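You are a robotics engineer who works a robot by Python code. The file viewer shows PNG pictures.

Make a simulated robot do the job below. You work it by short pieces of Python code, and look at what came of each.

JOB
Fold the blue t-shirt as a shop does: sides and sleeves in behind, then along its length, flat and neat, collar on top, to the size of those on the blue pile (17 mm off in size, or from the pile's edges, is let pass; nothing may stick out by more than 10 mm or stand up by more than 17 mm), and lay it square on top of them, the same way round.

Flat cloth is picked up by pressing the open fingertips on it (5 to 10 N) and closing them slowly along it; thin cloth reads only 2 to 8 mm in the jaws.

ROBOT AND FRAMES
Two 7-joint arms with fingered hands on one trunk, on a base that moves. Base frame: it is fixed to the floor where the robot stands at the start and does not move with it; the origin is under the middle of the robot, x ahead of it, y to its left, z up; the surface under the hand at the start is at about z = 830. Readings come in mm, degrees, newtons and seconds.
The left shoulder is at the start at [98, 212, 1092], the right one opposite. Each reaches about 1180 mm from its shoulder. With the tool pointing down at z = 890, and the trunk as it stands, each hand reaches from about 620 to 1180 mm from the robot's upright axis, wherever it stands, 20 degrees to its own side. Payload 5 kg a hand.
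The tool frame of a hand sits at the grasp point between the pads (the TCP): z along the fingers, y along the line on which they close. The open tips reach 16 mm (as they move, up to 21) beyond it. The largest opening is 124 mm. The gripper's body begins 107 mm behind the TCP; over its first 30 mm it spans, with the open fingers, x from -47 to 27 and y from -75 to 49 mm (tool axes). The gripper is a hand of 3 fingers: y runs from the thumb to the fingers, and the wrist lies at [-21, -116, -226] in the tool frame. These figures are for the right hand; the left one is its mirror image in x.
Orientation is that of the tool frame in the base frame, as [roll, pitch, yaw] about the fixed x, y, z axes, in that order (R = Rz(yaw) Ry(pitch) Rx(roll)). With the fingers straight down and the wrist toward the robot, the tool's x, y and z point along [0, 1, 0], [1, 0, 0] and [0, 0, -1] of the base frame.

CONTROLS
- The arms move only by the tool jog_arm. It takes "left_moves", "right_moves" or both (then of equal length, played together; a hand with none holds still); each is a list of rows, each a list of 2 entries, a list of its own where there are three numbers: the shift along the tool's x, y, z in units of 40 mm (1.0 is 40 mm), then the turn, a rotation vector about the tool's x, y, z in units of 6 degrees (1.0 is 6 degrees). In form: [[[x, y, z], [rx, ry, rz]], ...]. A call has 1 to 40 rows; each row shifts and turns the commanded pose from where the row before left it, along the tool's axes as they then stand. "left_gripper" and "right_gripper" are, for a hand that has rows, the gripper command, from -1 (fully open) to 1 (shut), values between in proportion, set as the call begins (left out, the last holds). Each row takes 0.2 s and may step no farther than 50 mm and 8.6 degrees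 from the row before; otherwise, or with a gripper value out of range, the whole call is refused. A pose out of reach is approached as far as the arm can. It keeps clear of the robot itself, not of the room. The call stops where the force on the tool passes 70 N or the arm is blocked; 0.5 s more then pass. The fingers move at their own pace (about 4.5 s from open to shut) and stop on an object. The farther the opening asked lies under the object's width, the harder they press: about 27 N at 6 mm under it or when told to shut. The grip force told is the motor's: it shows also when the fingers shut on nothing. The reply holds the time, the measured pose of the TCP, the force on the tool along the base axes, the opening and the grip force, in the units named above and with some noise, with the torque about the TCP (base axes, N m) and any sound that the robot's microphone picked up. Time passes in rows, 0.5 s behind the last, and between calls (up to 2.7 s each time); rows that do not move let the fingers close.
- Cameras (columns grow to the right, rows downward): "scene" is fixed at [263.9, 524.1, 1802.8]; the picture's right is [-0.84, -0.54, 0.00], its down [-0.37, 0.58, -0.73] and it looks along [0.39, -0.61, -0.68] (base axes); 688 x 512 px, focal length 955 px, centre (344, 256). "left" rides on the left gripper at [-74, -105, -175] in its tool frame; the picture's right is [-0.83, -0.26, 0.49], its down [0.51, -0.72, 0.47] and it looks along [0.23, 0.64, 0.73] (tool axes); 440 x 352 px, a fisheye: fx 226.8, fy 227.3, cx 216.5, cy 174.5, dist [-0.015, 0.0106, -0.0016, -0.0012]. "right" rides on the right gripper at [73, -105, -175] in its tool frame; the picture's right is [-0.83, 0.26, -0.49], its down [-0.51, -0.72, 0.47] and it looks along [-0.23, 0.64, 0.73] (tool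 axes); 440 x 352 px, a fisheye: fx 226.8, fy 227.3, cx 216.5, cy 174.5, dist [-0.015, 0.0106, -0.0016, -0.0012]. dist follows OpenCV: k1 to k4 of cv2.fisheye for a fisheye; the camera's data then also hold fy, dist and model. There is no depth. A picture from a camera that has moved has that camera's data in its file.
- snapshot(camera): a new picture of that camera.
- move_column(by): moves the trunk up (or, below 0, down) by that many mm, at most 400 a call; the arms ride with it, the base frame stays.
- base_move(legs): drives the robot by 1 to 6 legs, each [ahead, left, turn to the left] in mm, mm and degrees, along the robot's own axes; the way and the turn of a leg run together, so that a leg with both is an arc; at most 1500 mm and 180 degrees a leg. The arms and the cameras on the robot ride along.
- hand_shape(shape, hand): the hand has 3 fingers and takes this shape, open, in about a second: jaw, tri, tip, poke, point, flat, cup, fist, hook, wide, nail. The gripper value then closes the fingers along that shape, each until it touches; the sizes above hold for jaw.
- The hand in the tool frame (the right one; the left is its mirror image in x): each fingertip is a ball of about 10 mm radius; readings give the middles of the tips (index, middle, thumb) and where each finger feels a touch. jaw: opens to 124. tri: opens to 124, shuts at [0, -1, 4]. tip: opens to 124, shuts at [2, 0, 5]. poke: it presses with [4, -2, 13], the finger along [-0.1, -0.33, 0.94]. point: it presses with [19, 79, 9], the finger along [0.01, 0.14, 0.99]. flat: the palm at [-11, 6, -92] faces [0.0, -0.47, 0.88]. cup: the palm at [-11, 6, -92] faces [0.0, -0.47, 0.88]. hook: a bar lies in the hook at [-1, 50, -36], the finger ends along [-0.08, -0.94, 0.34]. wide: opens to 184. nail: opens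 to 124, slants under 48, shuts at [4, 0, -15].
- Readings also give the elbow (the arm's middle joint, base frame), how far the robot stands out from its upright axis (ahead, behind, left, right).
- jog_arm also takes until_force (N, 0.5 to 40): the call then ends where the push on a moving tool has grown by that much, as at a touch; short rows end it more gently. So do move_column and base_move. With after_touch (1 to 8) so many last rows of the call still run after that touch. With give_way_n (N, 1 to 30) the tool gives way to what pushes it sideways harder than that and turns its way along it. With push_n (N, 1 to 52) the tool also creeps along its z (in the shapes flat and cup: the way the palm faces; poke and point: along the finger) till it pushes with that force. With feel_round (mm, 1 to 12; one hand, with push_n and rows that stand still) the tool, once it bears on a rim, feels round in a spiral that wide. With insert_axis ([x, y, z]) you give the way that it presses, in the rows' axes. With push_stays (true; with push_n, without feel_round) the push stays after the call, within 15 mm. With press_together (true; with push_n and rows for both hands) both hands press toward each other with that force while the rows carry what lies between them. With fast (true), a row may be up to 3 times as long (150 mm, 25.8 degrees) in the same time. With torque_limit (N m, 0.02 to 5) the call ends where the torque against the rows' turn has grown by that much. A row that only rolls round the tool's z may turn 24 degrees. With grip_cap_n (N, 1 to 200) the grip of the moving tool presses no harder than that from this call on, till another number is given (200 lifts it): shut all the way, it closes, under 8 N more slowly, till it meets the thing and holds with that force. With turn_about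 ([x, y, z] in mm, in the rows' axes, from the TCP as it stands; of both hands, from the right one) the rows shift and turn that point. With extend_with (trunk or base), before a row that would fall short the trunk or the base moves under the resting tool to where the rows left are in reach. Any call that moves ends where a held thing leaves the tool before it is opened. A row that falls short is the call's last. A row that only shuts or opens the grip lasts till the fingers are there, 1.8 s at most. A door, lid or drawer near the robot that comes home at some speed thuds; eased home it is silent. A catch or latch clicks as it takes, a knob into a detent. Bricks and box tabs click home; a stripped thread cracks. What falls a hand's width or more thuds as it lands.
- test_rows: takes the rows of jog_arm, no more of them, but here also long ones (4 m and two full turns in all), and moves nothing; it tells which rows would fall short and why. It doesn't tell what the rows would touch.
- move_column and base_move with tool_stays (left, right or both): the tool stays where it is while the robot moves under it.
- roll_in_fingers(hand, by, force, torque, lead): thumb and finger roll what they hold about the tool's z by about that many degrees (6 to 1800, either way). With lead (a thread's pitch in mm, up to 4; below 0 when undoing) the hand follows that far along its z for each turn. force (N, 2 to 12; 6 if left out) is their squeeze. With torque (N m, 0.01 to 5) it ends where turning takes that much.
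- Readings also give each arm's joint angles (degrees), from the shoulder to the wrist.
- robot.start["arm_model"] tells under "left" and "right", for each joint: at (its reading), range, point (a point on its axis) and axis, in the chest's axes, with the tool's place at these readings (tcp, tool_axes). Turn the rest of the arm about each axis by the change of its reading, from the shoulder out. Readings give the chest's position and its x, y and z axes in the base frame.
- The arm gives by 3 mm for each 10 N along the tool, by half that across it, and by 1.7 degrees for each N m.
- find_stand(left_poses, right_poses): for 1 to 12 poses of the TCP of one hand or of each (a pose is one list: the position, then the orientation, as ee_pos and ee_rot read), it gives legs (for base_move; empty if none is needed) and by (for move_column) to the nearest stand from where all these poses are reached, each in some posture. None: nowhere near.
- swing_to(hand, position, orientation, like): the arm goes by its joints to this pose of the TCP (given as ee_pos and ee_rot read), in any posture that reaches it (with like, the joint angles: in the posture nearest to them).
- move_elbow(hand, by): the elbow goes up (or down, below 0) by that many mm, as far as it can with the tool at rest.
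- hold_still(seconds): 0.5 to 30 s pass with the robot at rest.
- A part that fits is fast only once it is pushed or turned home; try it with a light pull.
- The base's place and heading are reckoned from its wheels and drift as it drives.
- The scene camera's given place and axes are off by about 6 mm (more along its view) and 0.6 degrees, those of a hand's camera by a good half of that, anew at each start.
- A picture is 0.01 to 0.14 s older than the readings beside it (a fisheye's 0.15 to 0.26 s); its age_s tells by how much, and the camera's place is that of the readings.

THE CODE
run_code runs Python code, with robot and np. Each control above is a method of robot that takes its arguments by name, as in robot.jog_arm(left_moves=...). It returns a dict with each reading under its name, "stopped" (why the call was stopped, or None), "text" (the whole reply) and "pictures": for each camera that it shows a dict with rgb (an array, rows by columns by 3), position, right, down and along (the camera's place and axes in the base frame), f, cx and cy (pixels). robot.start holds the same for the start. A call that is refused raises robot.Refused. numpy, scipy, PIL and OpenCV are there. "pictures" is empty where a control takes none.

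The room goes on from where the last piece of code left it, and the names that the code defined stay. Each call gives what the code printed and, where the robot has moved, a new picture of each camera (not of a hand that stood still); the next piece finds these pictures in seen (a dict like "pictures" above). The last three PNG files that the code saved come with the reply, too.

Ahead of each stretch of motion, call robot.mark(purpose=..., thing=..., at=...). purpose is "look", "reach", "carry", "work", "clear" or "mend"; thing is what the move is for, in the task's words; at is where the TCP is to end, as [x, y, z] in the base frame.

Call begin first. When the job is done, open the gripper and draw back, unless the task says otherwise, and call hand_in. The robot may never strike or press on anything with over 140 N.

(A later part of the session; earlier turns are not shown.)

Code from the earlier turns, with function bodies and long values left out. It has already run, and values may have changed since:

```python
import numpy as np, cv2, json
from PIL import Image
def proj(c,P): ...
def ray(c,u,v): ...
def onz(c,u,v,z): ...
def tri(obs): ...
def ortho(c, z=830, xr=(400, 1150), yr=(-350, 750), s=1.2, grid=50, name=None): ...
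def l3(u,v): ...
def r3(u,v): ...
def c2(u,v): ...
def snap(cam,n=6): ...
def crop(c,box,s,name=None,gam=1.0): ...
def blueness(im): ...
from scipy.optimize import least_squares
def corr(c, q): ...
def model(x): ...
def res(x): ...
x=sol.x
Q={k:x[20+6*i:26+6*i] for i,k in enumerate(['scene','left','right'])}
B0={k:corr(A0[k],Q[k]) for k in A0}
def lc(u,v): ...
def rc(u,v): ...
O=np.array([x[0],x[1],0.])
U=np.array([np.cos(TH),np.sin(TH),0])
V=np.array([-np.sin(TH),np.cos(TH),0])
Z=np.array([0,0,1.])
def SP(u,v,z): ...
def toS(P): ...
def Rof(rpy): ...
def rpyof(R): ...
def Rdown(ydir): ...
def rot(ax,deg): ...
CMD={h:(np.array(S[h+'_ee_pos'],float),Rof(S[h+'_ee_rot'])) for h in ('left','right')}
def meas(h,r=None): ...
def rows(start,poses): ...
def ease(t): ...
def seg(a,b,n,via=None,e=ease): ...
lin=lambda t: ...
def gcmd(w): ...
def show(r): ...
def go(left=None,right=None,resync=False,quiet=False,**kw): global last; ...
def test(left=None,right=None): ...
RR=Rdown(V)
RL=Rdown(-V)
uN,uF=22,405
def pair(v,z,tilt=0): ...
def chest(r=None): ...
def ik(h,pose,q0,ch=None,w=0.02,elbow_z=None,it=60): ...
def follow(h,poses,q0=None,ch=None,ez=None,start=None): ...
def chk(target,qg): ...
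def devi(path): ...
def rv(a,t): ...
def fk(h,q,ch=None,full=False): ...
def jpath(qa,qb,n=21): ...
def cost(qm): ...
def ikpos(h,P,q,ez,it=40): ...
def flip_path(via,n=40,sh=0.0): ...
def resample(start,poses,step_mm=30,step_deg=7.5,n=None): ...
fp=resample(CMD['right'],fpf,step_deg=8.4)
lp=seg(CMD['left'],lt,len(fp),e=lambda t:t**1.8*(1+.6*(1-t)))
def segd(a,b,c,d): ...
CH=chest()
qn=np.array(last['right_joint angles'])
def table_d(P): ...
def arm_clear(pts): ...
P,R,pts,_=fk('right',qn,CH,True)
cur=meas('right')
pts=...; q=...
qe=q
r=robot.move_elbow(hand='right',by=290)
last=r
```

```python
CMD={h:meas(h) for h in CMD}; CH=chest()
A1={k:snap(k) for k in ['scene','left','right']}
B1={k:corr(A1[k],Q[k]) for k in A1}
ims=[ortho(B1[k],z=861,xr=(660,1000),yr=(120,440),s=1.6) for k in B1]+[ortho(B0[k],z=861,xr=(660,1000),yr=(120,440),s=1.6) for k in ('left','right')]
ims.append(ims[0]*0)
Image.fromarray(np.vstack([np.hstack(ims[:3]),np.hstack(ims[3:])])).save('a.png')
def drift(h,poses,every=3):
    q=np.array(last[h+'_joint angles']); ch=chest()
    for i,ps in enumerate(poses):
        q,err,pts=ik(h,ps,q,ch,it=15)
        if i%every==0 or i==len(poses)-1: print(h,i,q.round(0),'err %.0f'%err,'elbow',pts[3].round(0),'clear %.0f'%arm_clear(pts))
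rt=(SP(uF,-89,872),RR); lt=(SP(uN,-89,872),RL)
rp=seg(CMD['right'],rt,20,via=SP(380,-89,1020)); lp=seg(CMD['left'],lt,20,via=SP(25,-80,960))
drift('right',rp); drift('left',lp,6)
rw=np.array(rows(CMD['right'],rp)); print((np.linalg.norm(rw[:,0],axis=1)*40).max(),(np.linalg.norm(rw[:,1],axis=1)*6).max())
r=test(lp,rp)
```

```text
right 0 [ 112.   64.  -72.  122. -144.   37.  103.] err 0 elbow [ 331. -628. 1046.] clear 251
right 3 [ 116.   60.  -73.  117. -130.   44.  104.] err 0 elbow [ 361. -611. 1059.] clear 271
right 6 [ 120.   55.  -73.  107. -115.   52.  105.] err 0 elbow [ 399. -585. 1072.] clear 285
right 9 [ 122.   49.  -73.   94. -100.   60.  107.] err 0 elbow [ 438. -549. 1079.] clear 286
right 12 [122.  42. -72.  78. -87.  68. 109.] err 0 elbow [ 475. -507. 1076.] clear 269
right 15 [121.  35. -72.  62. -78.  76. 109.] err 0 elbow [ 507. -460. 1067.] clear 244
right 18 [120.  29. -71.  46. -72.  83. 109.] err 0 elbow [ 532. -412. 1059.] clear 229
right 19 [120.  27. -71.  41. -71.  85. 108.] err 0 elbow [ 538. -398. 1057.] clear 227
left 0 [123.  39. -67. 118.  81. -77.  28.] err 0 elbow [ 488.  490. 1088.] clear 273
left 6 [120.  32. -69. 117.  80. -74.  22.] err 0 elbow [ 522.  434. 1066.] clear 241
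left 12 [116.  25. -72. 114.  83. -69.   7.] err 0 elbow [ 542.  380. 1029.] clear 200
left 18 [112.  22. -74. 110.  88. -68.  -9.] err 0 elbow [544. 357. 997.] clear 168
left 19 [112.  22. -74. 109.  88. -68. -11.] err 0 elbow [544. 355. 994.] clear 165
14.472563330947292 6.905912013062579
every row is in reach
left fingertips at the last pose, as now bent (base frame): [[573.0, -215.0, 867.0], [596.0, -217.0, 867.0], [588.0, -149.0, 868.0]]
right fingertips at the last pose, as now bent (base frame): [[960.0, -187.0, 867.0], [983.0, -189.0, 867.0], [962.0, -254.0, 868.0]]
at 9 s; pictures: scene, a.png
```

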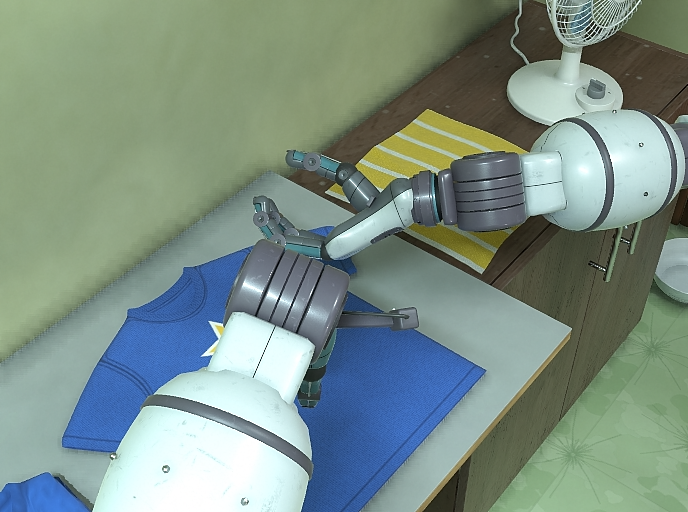

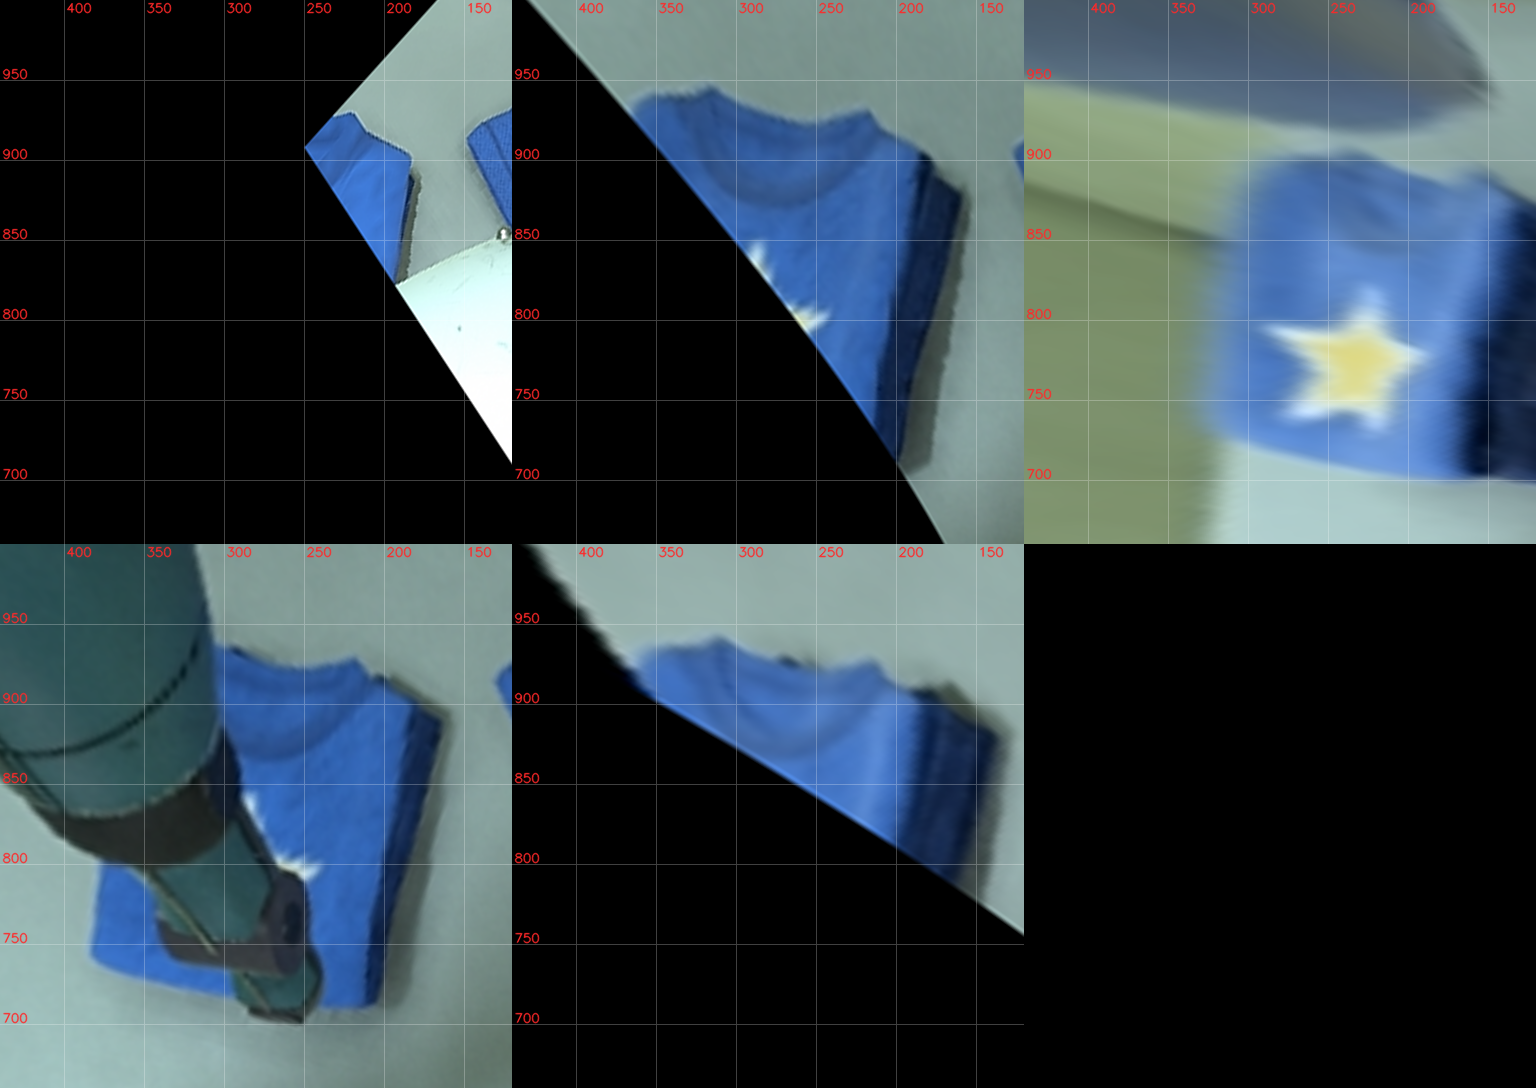

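```python
robot.mark(purpose="reach",thing="blue t-shirt, right fold line at shoulder and hem",at=SP(uF,-90,848).tolist())
rt=(SP(uF,-90,866),RR); lt=(SP(uN,-90,866),RL)
rp=seg(CMD['right'],rt,18,via=SP(380,-89,1020)); lp=seg(CMD['left'],lt,18,via=SP(25,-80,960))
r=go(lp,rp); print(r['left_elbow'],r['right_elbow'],r['chest position'])
print([l for l in r['text'].split('\n') if 'lean' in l or 'sound' in l])
```

```text
t 13.2 stopped None
left uvz [ 22.2 -90.3 866.2] dcmd [ 0.2 -0.3  0.2] rpy [-179.9   -0.2   -5.5] F [-0.2, 0.4, -0.2] w 45.0 gf 0.1
   tips [[-7.7, 32.8, 5.3], [15.1, 33.3, 4.9], [-0.3, -33.9, 4.4]] q [111.4, 21.4, -74.0, 109.5, 87.2, -68.0, -11.0]
right uvz [404.5 -90.5 866.3] dcmd [-0.5 -0.4  0.3] rpy [-179.8   -0.1  174.4] F [-0.2, -0.1, 0.2] w 45.0 gf 0.1
   tips [[7.9, 32.6, 5.1], [-15.3, 33.2, 5.1], [-0.2, -34.3, 4.4]] q [119.1, 26.9, -70.3, 41.2, -71.7, 84.6, 108.3]
[544.1, 353.9, 989.0] [538.1, -398.0, 1054.0] [81.0, -0.0, 1104.7]
[]
at 13 s; pictures: scene, right, left
```

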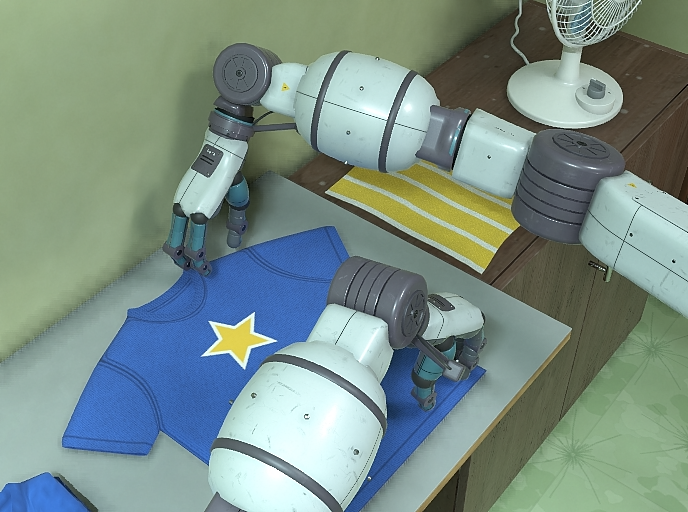

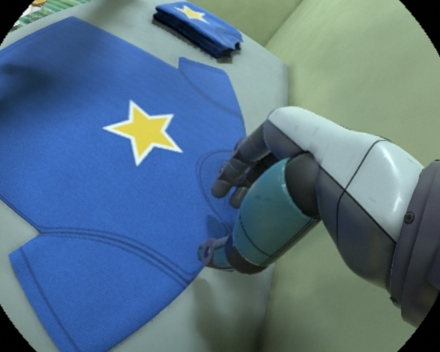

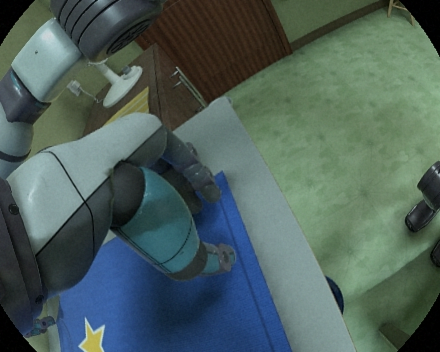

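```python
def orthoS(c,z=832,ur=(-70,520),vr=(-330,330),s=1.5,grid=50,marks=(),outline=False,name=None,gam=1.0):
    H=int((ur[1]-ur[0])*s);W=int((vr[1]-vr[0])*s)
    uu=ur[1]-(np.arange(H)+.5)/s; vv=vr[1]-(np.arange(W)+.5)/s
    P=O+uu[:,None,None]*U+vv[None,:,None]*V+Z*z
    uv=proj(c,P).astype(np.float32)
    im=cv2.remap(np.ascontiguousarray(c['rgb'].astype(np.uint8)),uv[...,0],uv[...,1],cv2.INTER_CUBIC)
    im=(255*(im/255.)**gam).astype(np.uint8)
    px=lambda u,v:(int(round((vr[1]-v)*s)),int(round((ur[1]-u)*s)))
    if grid:
        ov=im.copy()
        us=np.arange(np.ceil(ur[0]/grid)*grid,ur[1],grid); vs=np.arange(np.ceil(vr[0]/grid)*grid,vr[1],grid)
        for u in us: cv2.line(ov,px(u,vr[0]),px(u,vr[1]),(255,255,255),1)
        for v in vs: cv2.line(ov,px(ur[0],v),px(ur[1],v),(255,255,255),1)
        im=cv2.addWeighted(ov,.22,im,.78,0)
        for u in us: cv2.putText(im,str(int(u)),(2,px(u,0)[1]-2),0,.42,(255,40,40),1,cv2.LINE_AA)
        for v in vs: cv2.putText(im,str(int(v)),(px(0,v)[0]+2,12),0,.42,(255,40,40),1,cv2.LINE_AA)
    if outline:
        half=[(0,167),(263.5,168),(248,205),(339,261),(415,137),(440,66),(452,54),(434,0)]
        ol=half+[(u,-v) for u,v in half[::-1]]
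        cv2.polylines(im,[np.array([px(*p) for p in ol])],True,(255,255,0),1,cv2.LINE_AA)
    for m in marks: cv2.circle(im,px(m[0],m[1]),4,(255,0,0),1,cv2.LINE_AA)
    if name: Image.fromarray(im).save(name)
    return im
def tips(h,r=None):
    r=r or last; p,R=meas(h,r); return [p+R@np.array(t) for t in r[h+'_fingertips']]
A2={k:snap(k,4) for k in ['scene','left','right']}
mk=[toS(t) for h in ('left','right') for t in tips(h)]
Image.fromarray(np.hstack([orthoS(A2['right'],ur=(200,520),vr=(-290,100),s=2,marks=mk,outline=True),orthoS(corr(A2['right'],Q['right']),ur=(200,520),vr=(-290,100),s=2,marks=mk,outline=True)])).save('a.png')
Image.fromarray(np.hstack([orthoS(A2['left'],ur=(-80,330),vr=(-260,100),s=2,marks=mk,outline=True),orthoS(corr(A2['left'],Q['left']),ur=(-80,330),vr=(-260,100),s=2,marks=mk,outline=True)])).save('b.png')
def overlay(c,pts,s=4,box=None,r_mm=10):
    box=box or (0,0,c['rgb'].shape[1],c['rgb'].shape[0]); im=crop(c,box,s,gam=.8)
    for P in pts:
        uv=proj(c,P); d=np.linalg.norm(P-c['position'])
        cv2.circle(im,(int((uv[0]-box[0]+.5)*s),int((uv[1]-box[1]+.5)*s)),max(2,int(r_mm*c['f']/d*s)),(255,0,0),1,cv2.LINE_AA)
    return im
Image.fromarray(np.vstack([np.hstack([overlay(A2['right'],tips('right'),4,(150,140,290,290)),overlay(A2['left'],tips('left'),4,(150,140,290,290))]),np.hstack([overlay(corr(A2['scene'],Q['scene']),tips('right'),4,(140,180,280,300)),overlay(corr(A2['scene'],Q['scene']),tips('left'),4,(370,310,510,430))])])).save('c.png')
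```

```text
at 13 s; pictures: a.png, b.png, c.png
```

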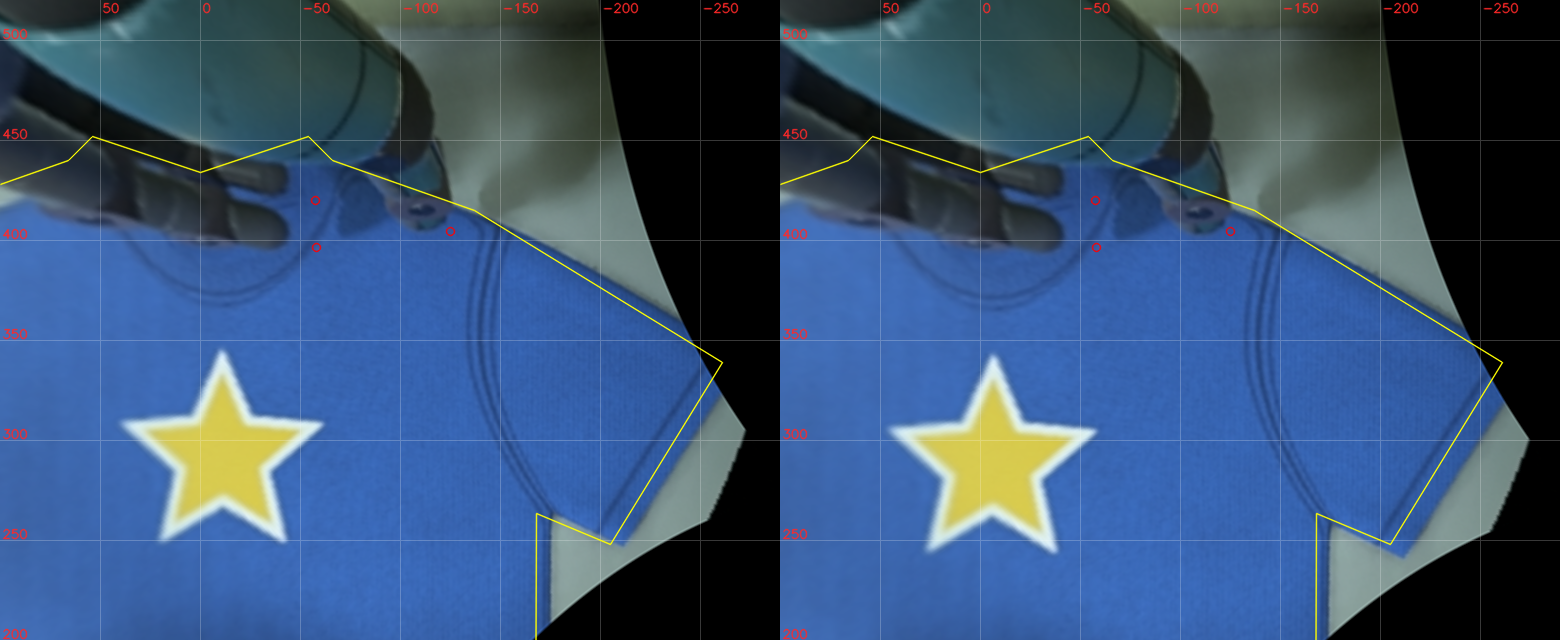

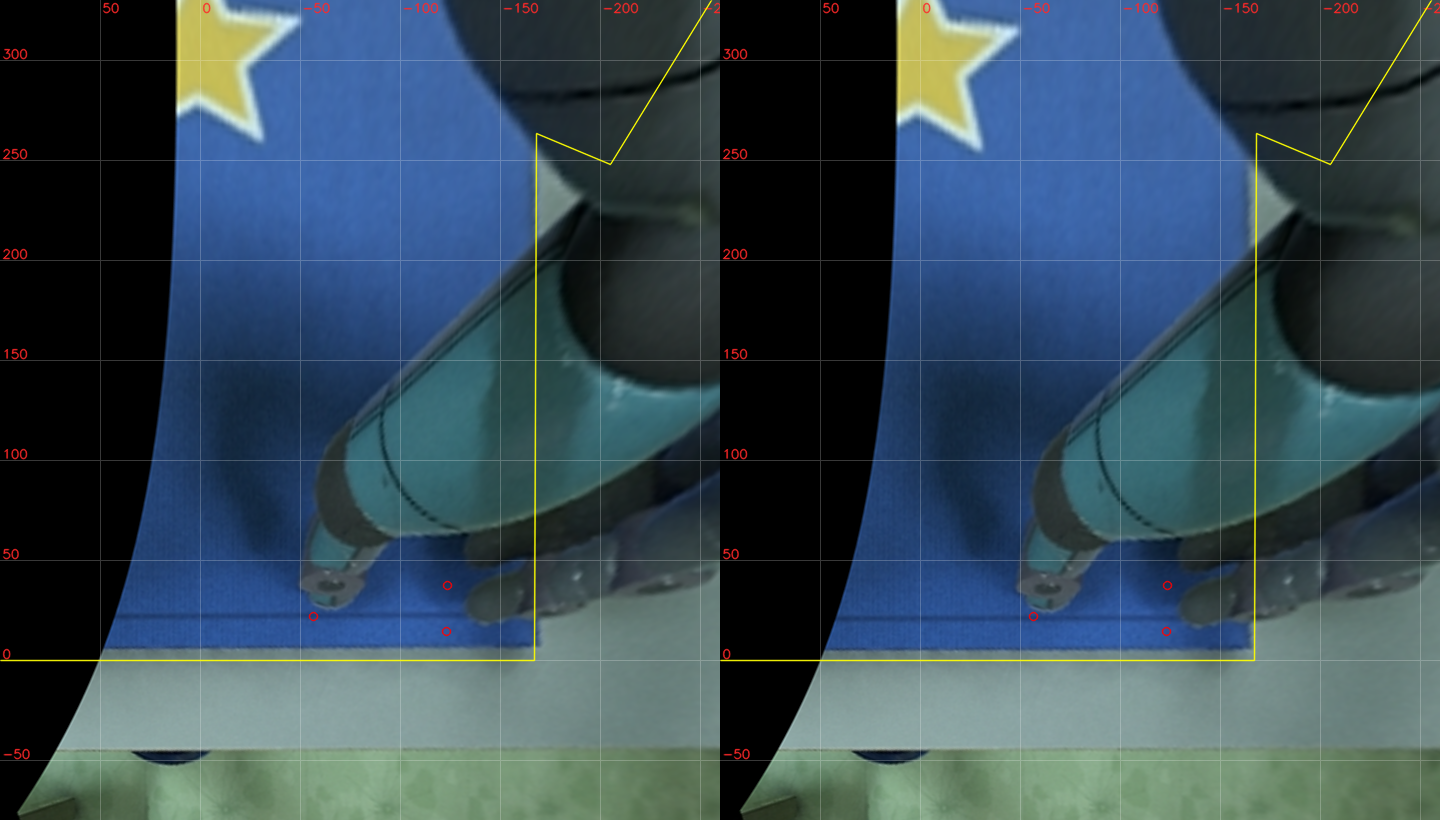

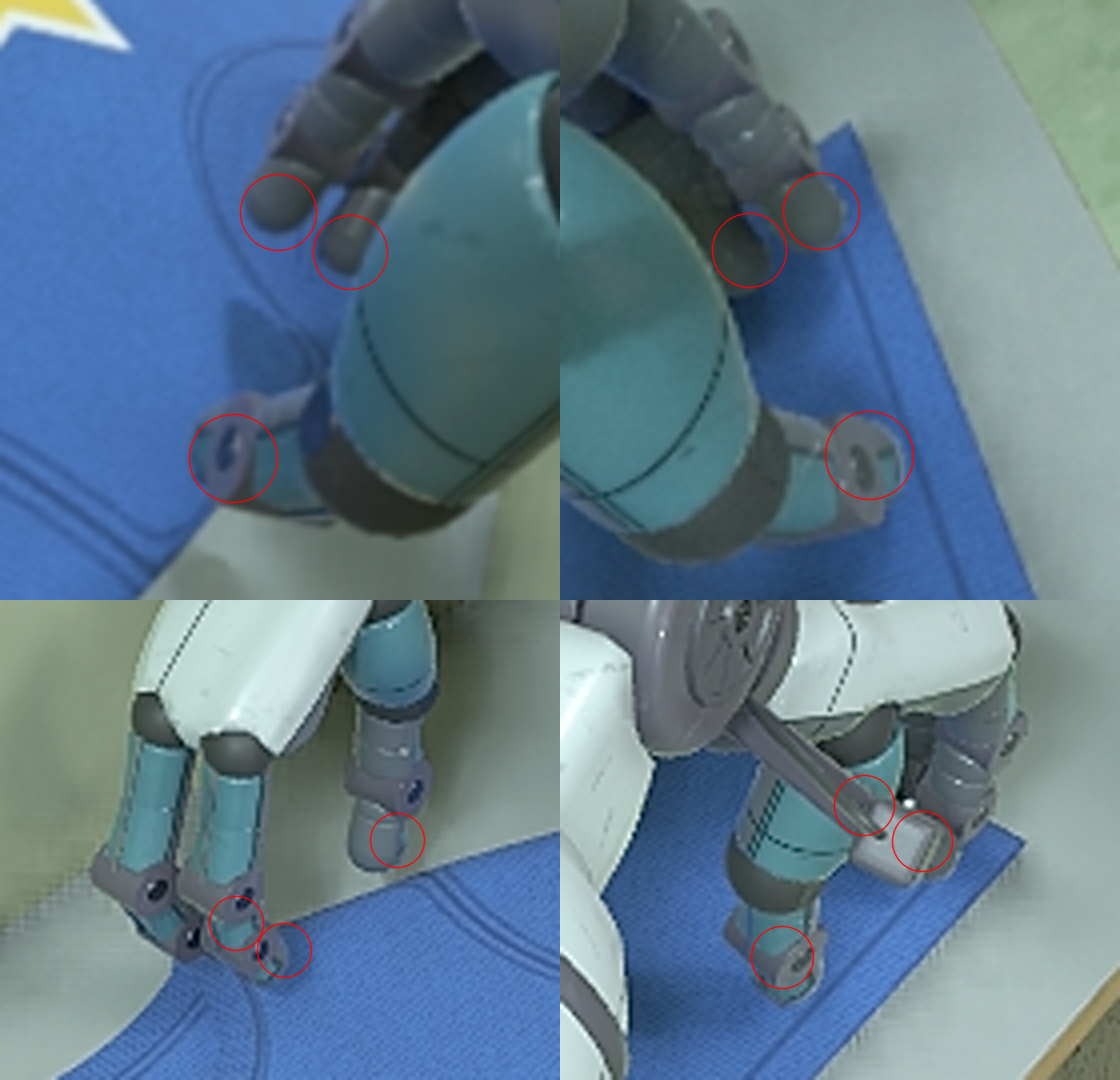

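```python
SH={k:toS(v)[:2] for k,v in model(x).items()}
def fit_cam(c,ob,sr=.35):
    # ob: list of (material uv, pixel); returns offset (du,dv,dz,yaw) of the shirt in this camera's told frame
    def res(p):
        cc=corr(c,np.r_[0,0,0,p[4:7]]); r=[]
        for m,uv in ob:
            d=rot(Z,p[3])@(SP(m[0],m[1],832)-SP(220,0,832))+SP(220,0,832)+U*p[0]+V*p[1]+Z*p[2]
            r+=list((proj(cc,d)-uv)/.6)
        return np.r_[r,p[3]/.5,p[4:7]/sr]
    s=least_squares(res,np.zeros(7)); print('off u,v,z,yaw',s.x[:4].round(1),'cam',np.round(s.x[4:],2).tolist(),'rms',round(float(np.sqrt(np.mean(s.fun**2))),2)); return s.x
c=A2['right']; f=lambda a,b:proj(c,SP(520-b/2,100-a/2,832))
fit_cam(c,[(SH['st0'],f(222,348)),(SH['s1L'],f(120,422)),(SH['s1R'],f(326,423)),(SH['s2L'],f(159,544)),(SH['s2R'],f(287,544)),(SH['pitR'],f(552,513)),(SH['lowR'],f(624,546))])
c=A2['left']; f=lambda a,b:proj(c,SP(330-b/2,100-a/2,832))
fit_cam(c,[(SH['s1R'],f(303,17)),(SH['s2R'],f(264,143)),(SH['hemR'],f(540,646))])
crop(A2['right'],(0,0,260,130),5,'a.png',.8)
orthoS(corr(A2['scene'],Q['scene']),outline=True,name='b.png',s=1.8);
```

```text
off u,v,z,yaw [-1.6 -7.3 -3.7 -0.1] cam [0.13, -0.02, 0.01] rms 0.45
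off u,v,z,yaw [5.  1.2 4.1 0.2] cam [0.02, 0.02, 0.11] rms 0.24
at 13 s; pictures: a.png, b.png
```

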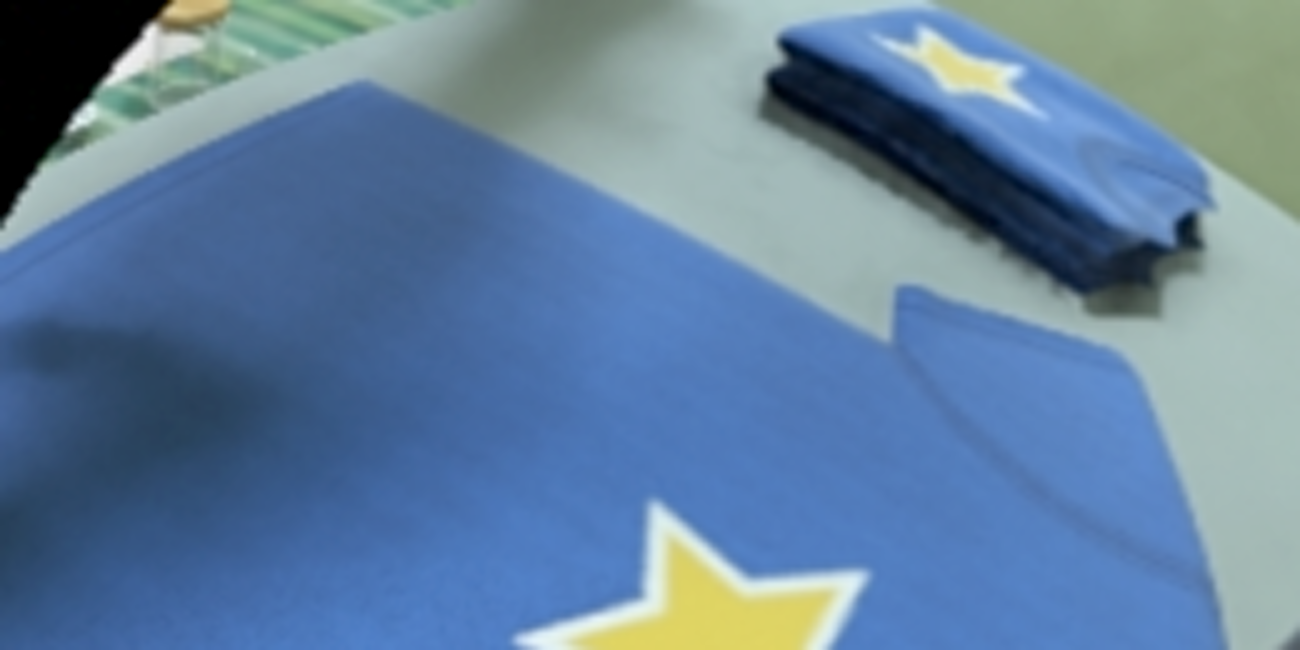

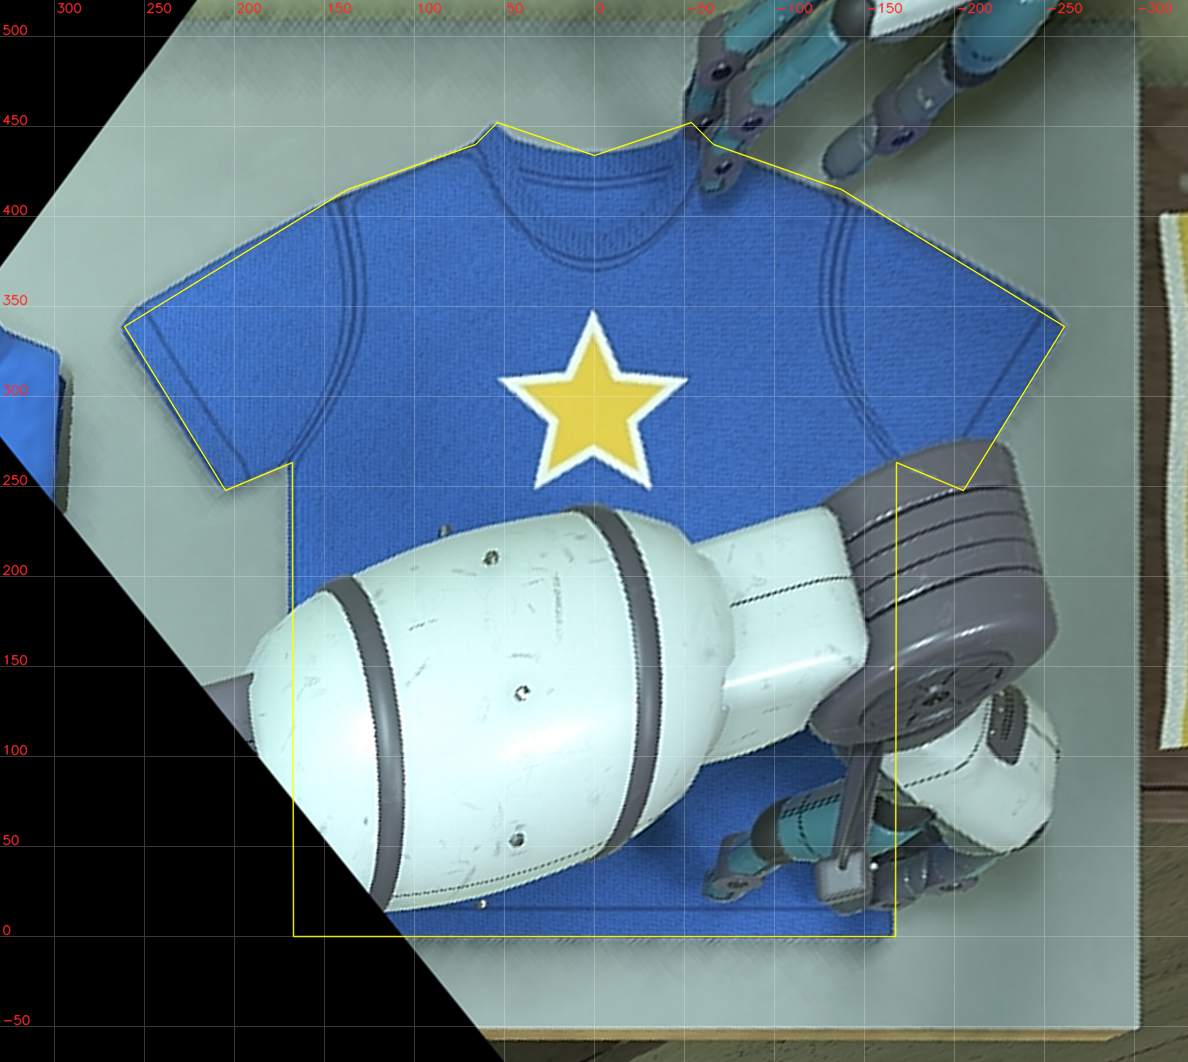

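```python
robot.mark(purpose="reach",thing="blue t-shirt, right fold line at shoulder and hem",at=SP(398,-97,843).tolist())
rt=(SP(398,-97,858),RR); lt=(SP(28,-90,861),RL)
rp=seg(CMD['right'],rt,2,e=lin)+[rt]*8; lp=seg(CMD['left'],lt,2,e=lin)+[lt]*8
r=go(lp,rp,push_n=7,resync=True); print(r['text'])
```

```text
t 15.7 stopped None
left uvz [ 27.7 -90.4 848.5] dcmd [ -0.4  -0.4 -12.5] rpy [179.9  -0.2  -5.3] F [1.0, 0.3, 7.6] w 45.4 gf 0.1
   tips [[-9.6, 32.3, 4.4], [16.3, 32.2, 5.1], [1.0, -34.4, 4.3]] q [110.0, 21.4, -74.5, 108.6, 86.1, -67.1, -12.2]
right uvz [397.8 -96.9 841. ] dcmd [ -0.2   0.1 -17. ] rpy [-179.8    0.1  174.3] F [0.0, 0.4, 7.4] w 45.9 gf 0.1
   tips [[7.9, 32.6, 5.1], [-15.3, 33.2, 5.1], [-0.2, -34.3, 4.4]] q [117.0, 28.5, -70.2, 43.7, -71.8, 82.9, 108.1]
time_s: 15.7
left_ee_pos: [589.8, -184.2, 848.5]
left_ee_rot: [179.9, -0.2, -5.3]
left_wrist_force: [1.0, 0.3, 7.6]
left_mean force: [0.83, 0.08, 4.68]
left_torque: [-0.16, -0.01, 0.04]
left_grip_width: 45.4
left_finger_force: 0.1
left_shape: jaw
left_fingertips: [[-9.6, 32.3, 4.4], [16.3, 32.2, 5.1], [1.0, -34.4, 4.3]]
left_joint angles: [110.0, 21.4, -74.5, 108.6, 86.1, -67.1, -12.2]
left_elbow: [540.9, 354.0, 977.1]
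right_ee_pos: [957.5, -226.9, 841.0]
right_ee_rot: [-179.8, 0.1, 174.3]
right_wrist_force: [0.0, 0.4, 7.4]
right_mean force: [0.05, -0.07, 3.53]
right_torque: [0.0, -0.05, -0.04]
right_grip_width: 45.9
right_finger_force: 0.1
right_shape: jaw
right_fingertips: [[7.9, 32.6, 5.1], [-15.3, 33.2, 5.1], [-0.2, -34.3, 4.4]]
right_joint angles: [117.0, 28.5, -70.2, 43.7, -71.8, 82.9, 108.1]
right_elbow: [530.9, -410.0, 1038.1]
left joints allow a turn about the tool's z of: [170.0, -170.0]
right joints allow a turn about the tool's z of: [40.0, -20.0]
trunk travel left (down, up): [-282.0, 282.0]
robot x, y, heading: [-1.1, -2.1, -0.1]
stands out: [1020.0, 300.0, 430.0, 500.0]
chest position: [80.3, 0.4, 1104.8]
chest axes: [[0.8115, -0.0001, -0.5844], [-0.0001, 1.0, -0.0004], [0.5844, 0.0003, 0.8115]]
stops so far: 1
at 16 s; pictures: scene, right, left
```

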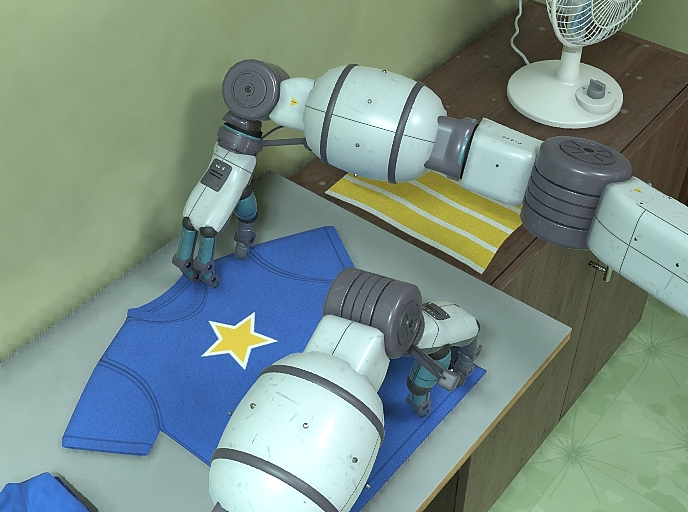

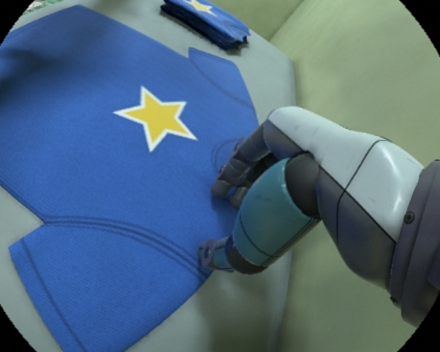

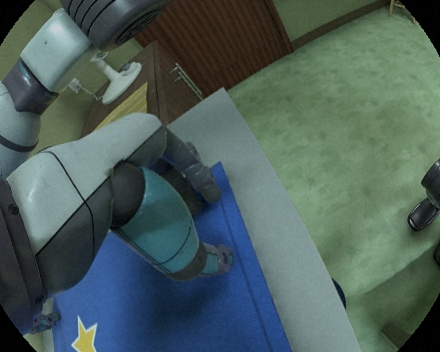

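```python
robot.mark(purpose="work",thing="blue t-shirt, pinch the right fold line",at=last['right_ee_pos'])
r=go([CMD['left']]*11,[CMD['right']]*11,push_n=7,left_gripper=1,right_gripper=1,resync=True)
print([l for l in r['text'].split('\n') if 'touch' in l or 'lean' in l or 'sound' in l or 'mean' in l])
def views(n=3,cams=('scene','left','right')): return {k:snap(k,n) for k in cams}
A3=views()
Image.fromarray(np.hstack([crop(A3['right'],(130,110,310,300),4,gam=.75),crop(A3['left'],(130,110,310,300),4,gam=.75)])).save('a.png')
crop(A3['scene'],(100,190,520,470),3,'b.png',.85);
```

```text
t 20.4 stopped None
left uvz [ 27.9 -90.3 849.4] dcmd [0.2 0.1 0.9] rpy [-179.9   -0.3   -5.5] F [1.0, 0.4, 6.9] w 0.0 gf 26.6
   tips [[-11.1, 1.0, 3.7], [14.8, 1.4, 3.3], [2.0, -5.7, 2.0]] q [110.1, 21.3, -74.5, 108.5, 86.1, -67.3, -12.3]
right uvz [397.4 -96.8 841.7] dcmd [-0.4  0.2  0.7] rpy [-179.7    0.1  174.4] F [-1.1, -0.2, 6.7] w 0.0 gf 26.4
   tips [[8.3, 4.2, 4.8], [-17.8, 3.5, 4.2], [-0.1, -12.5, 4.5]] q [117.1, 28.5, -70.3, 43.7, -71.8, 82.9, 108.2]
['left_mean force: [0.98, 0.4, 6.95]', 'right_mean force: [-1.05, -0.24, 6.72]']
at 20 s; pictures: scene, right, left, a.png, b.png
```

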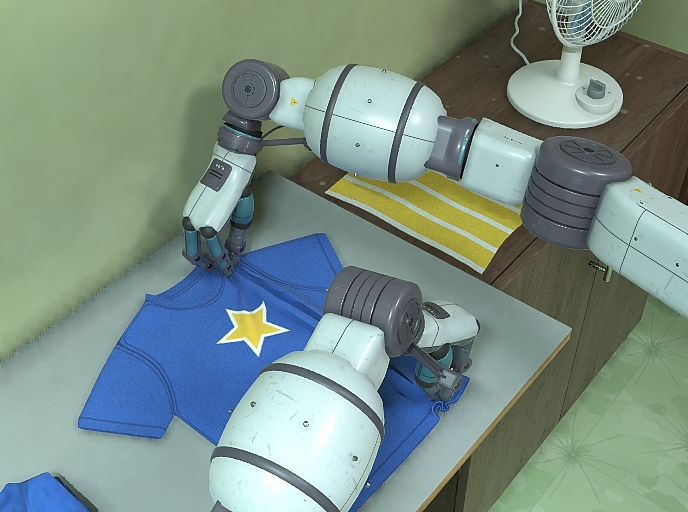

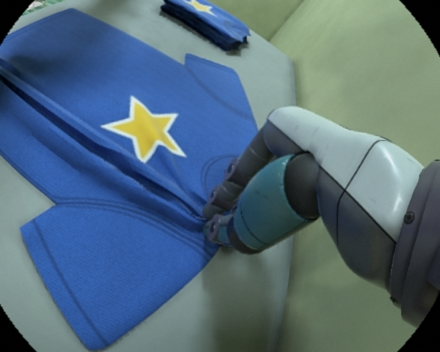

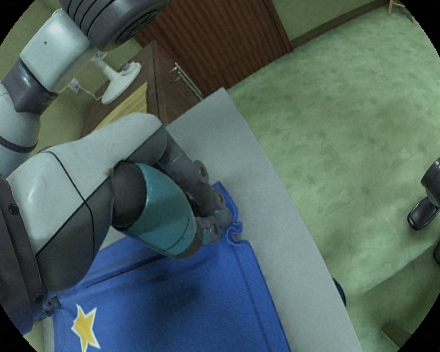

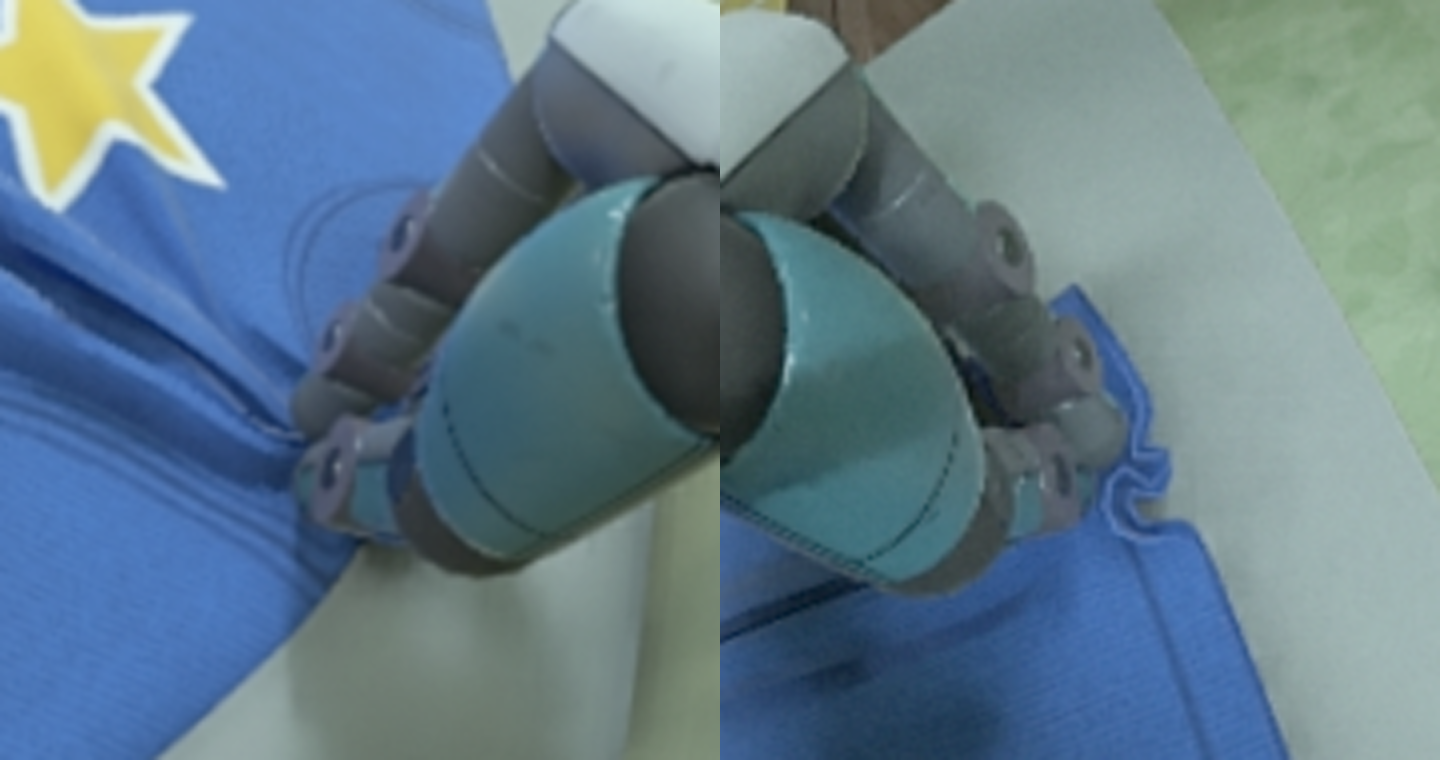

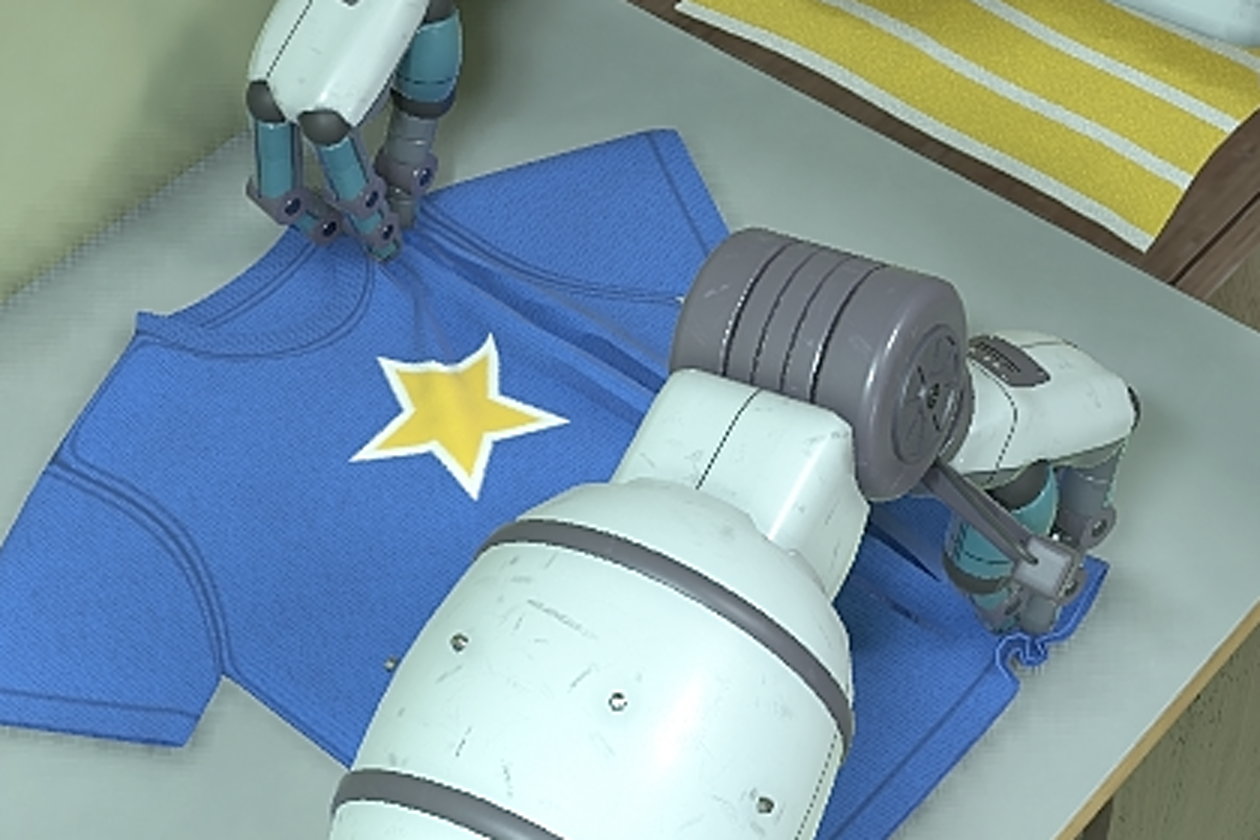

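```python
robot.mark(purpose="work",thing="blue t-shirt, lift the right fold line so the side hangs",at=SP(399,90,1030).tolist())
G={h:toS(CMD[h][0]) for h in CMD}; print(G)
def both(dv,dz,tilt=0,du=0,dul=0):
    T=rot(U,tilt)
    return (SP(G['left'][0]-du+dul,G['left'][1]+dv,G['left'][2]+dz),T@RL),(SP(G['right'][0]+du+dul,G['right'][1]+dv,G['right'][2]+dz),T@RR)
def run(lst,**kw):
    ps=[both(*a) for a in lst]; r=go([p[0] for p in ps],[p[1] for p in ps],**kw)
    ex=[l for l in r['text'].split('\n') if any(w in l for w in ('touch','lean','sound','short','left the'))]
    if ex: print(ex)
    return r
r=run([(0,4),(2,11),(7,20,0,.5),(16,31,0,1),(27,43,0,1),(39,55,0,1.5),(50,66,0,1.5)])
```

```text
{'left': array([ 27.9, -90.3, 849.4]), 'right': array([397.4, -96.8, 841.7])}
t 22.4 stopped None
left uvz [ 27.4 -40.2 911.1] dcmd [ 1.  -0.  -4.3] rpy [179.7   0.1  -6. ] F [0.4, 0.1, -0.4] w 0.0 gf 3.1
   tips [[-9.7, 3.8, 3.5], [16.1, 4.4, 3.6], [2.0, -5.7, 2.0]] q [112.7, 26.1, -69.3, 111.1, 93.0, -71.7, -14.1]
right uvz [400.  -47.4 902.3] dcmd [ 1.  -0.7 -5.4] rpy [179.9  -0.2 174.3] F [-0.4, -0.2, -0.2] w 0.0 gf 27.0
   tips [[8.3, 4.2, 4.8], [-16.5, 1.9, 2.9], [1.1, -9.3, 4.7]] q [121.2, 25.0, -70.1, 43.2, -71.7, 84.6, 113.0]
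at 23 s; pictures: scene, right, left
```

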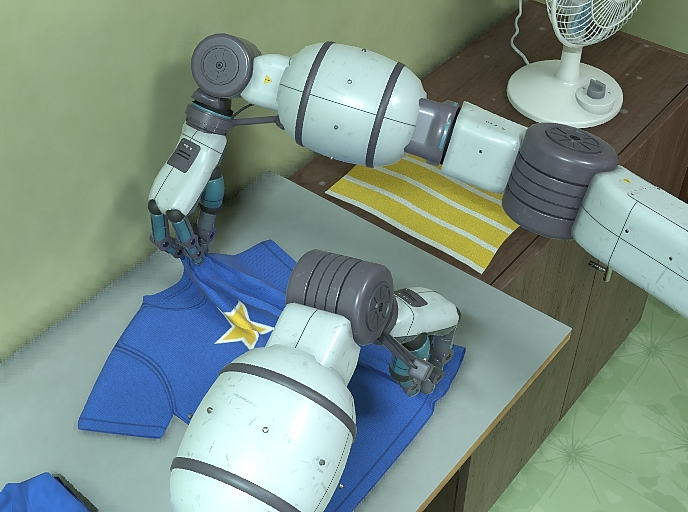

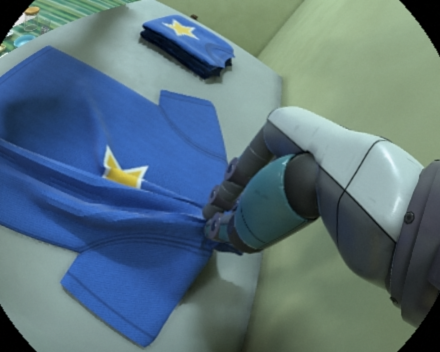

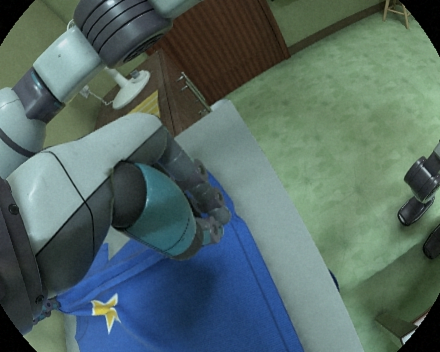

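```python
print(last['text'])
A4=views()
Image.fromarray(np.hstack([crop(A4['right'],(130,110,310,300),4,gam=.75),crop(A4['left'],(130,110,310,300),4,gam=.75)])).save('a.png')
crop(A4['scene'],(60,190,520,510),3,'b.png',.85)
Image.fromarray(np.hstack([orthoS(A4['left'],z=835,ur=(-80,330),vr=(-260,150),s=1.8,outline=True),orthoS(A4['right'],z=828,ur=(-30,380),vr=(-260,150),s=1.8,outline=True)])).save('c.png')
```

```text
time_s: 22.4
left_ee_pos: [594.4, -134.2, 911.1]
left_ee_rot: [179.7, 0.1, -6.0]
left_wrist_force: [0.4, 0.1, -0.4]
left_torque: [-0.04, 0.07, -0.03]
left_grip_width: 0.0
left_finger_force: 3.1
left_shape: jaw
left_fingertips: [[-9.7, 3.8, 3.5], [16.1, 4.4, 3.6], [2.0, -5.7, 2.0]]
left_joint angles: [112.7, 26.1, -69.3, 111.1, 93.0, -71.7, -14.1]
left_elbow: [533.1, 391.9, 1003.9]
right_ee_pos: [964.5, -177.8, 902.3]
right_ee_rot: [179.9, -0.2, 174.3]
right_wrist_force: [-0.4, -0.2, -0.2]
right_torque: [0.04, -0.05, -0.03]
right_grip_width: 0.0
right_finger_force: 27.0
right_shape: jaw
right_fingertips: [[8.3, 4.2, 4.8], [-16.5, 1.9, 2.9], [1.1, -9.3, 4.7]]
right_joint angles: [121.2, 25.0, -70.1, 43.2, -71.7, 84.6, 113.0]
right_elbow: [545.1, -384.0, 1069.1]
left joints allow a turn about the tool's z of: [160.0, -190.0]
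right joints allow a turn about the tool's z of: [40.0, -20.0]
trunk travel left (down, up): [-282.0, 282.0]
robot x, y, heading: [-1.1, -2.1, -0.1]
stands out: [1030.0, 300.0, 480.0, 470.0]
chest position: [81.6, -0.1, 1104.6]
chest axes: [[0.8106, 0.0001, -0.5855], [0.0, 1.0, 0.0003], [0.5855, -0.0003, 0.8106]]
stops so far: 1
at 23 s; pictures: a.png, b.png, c.png
```

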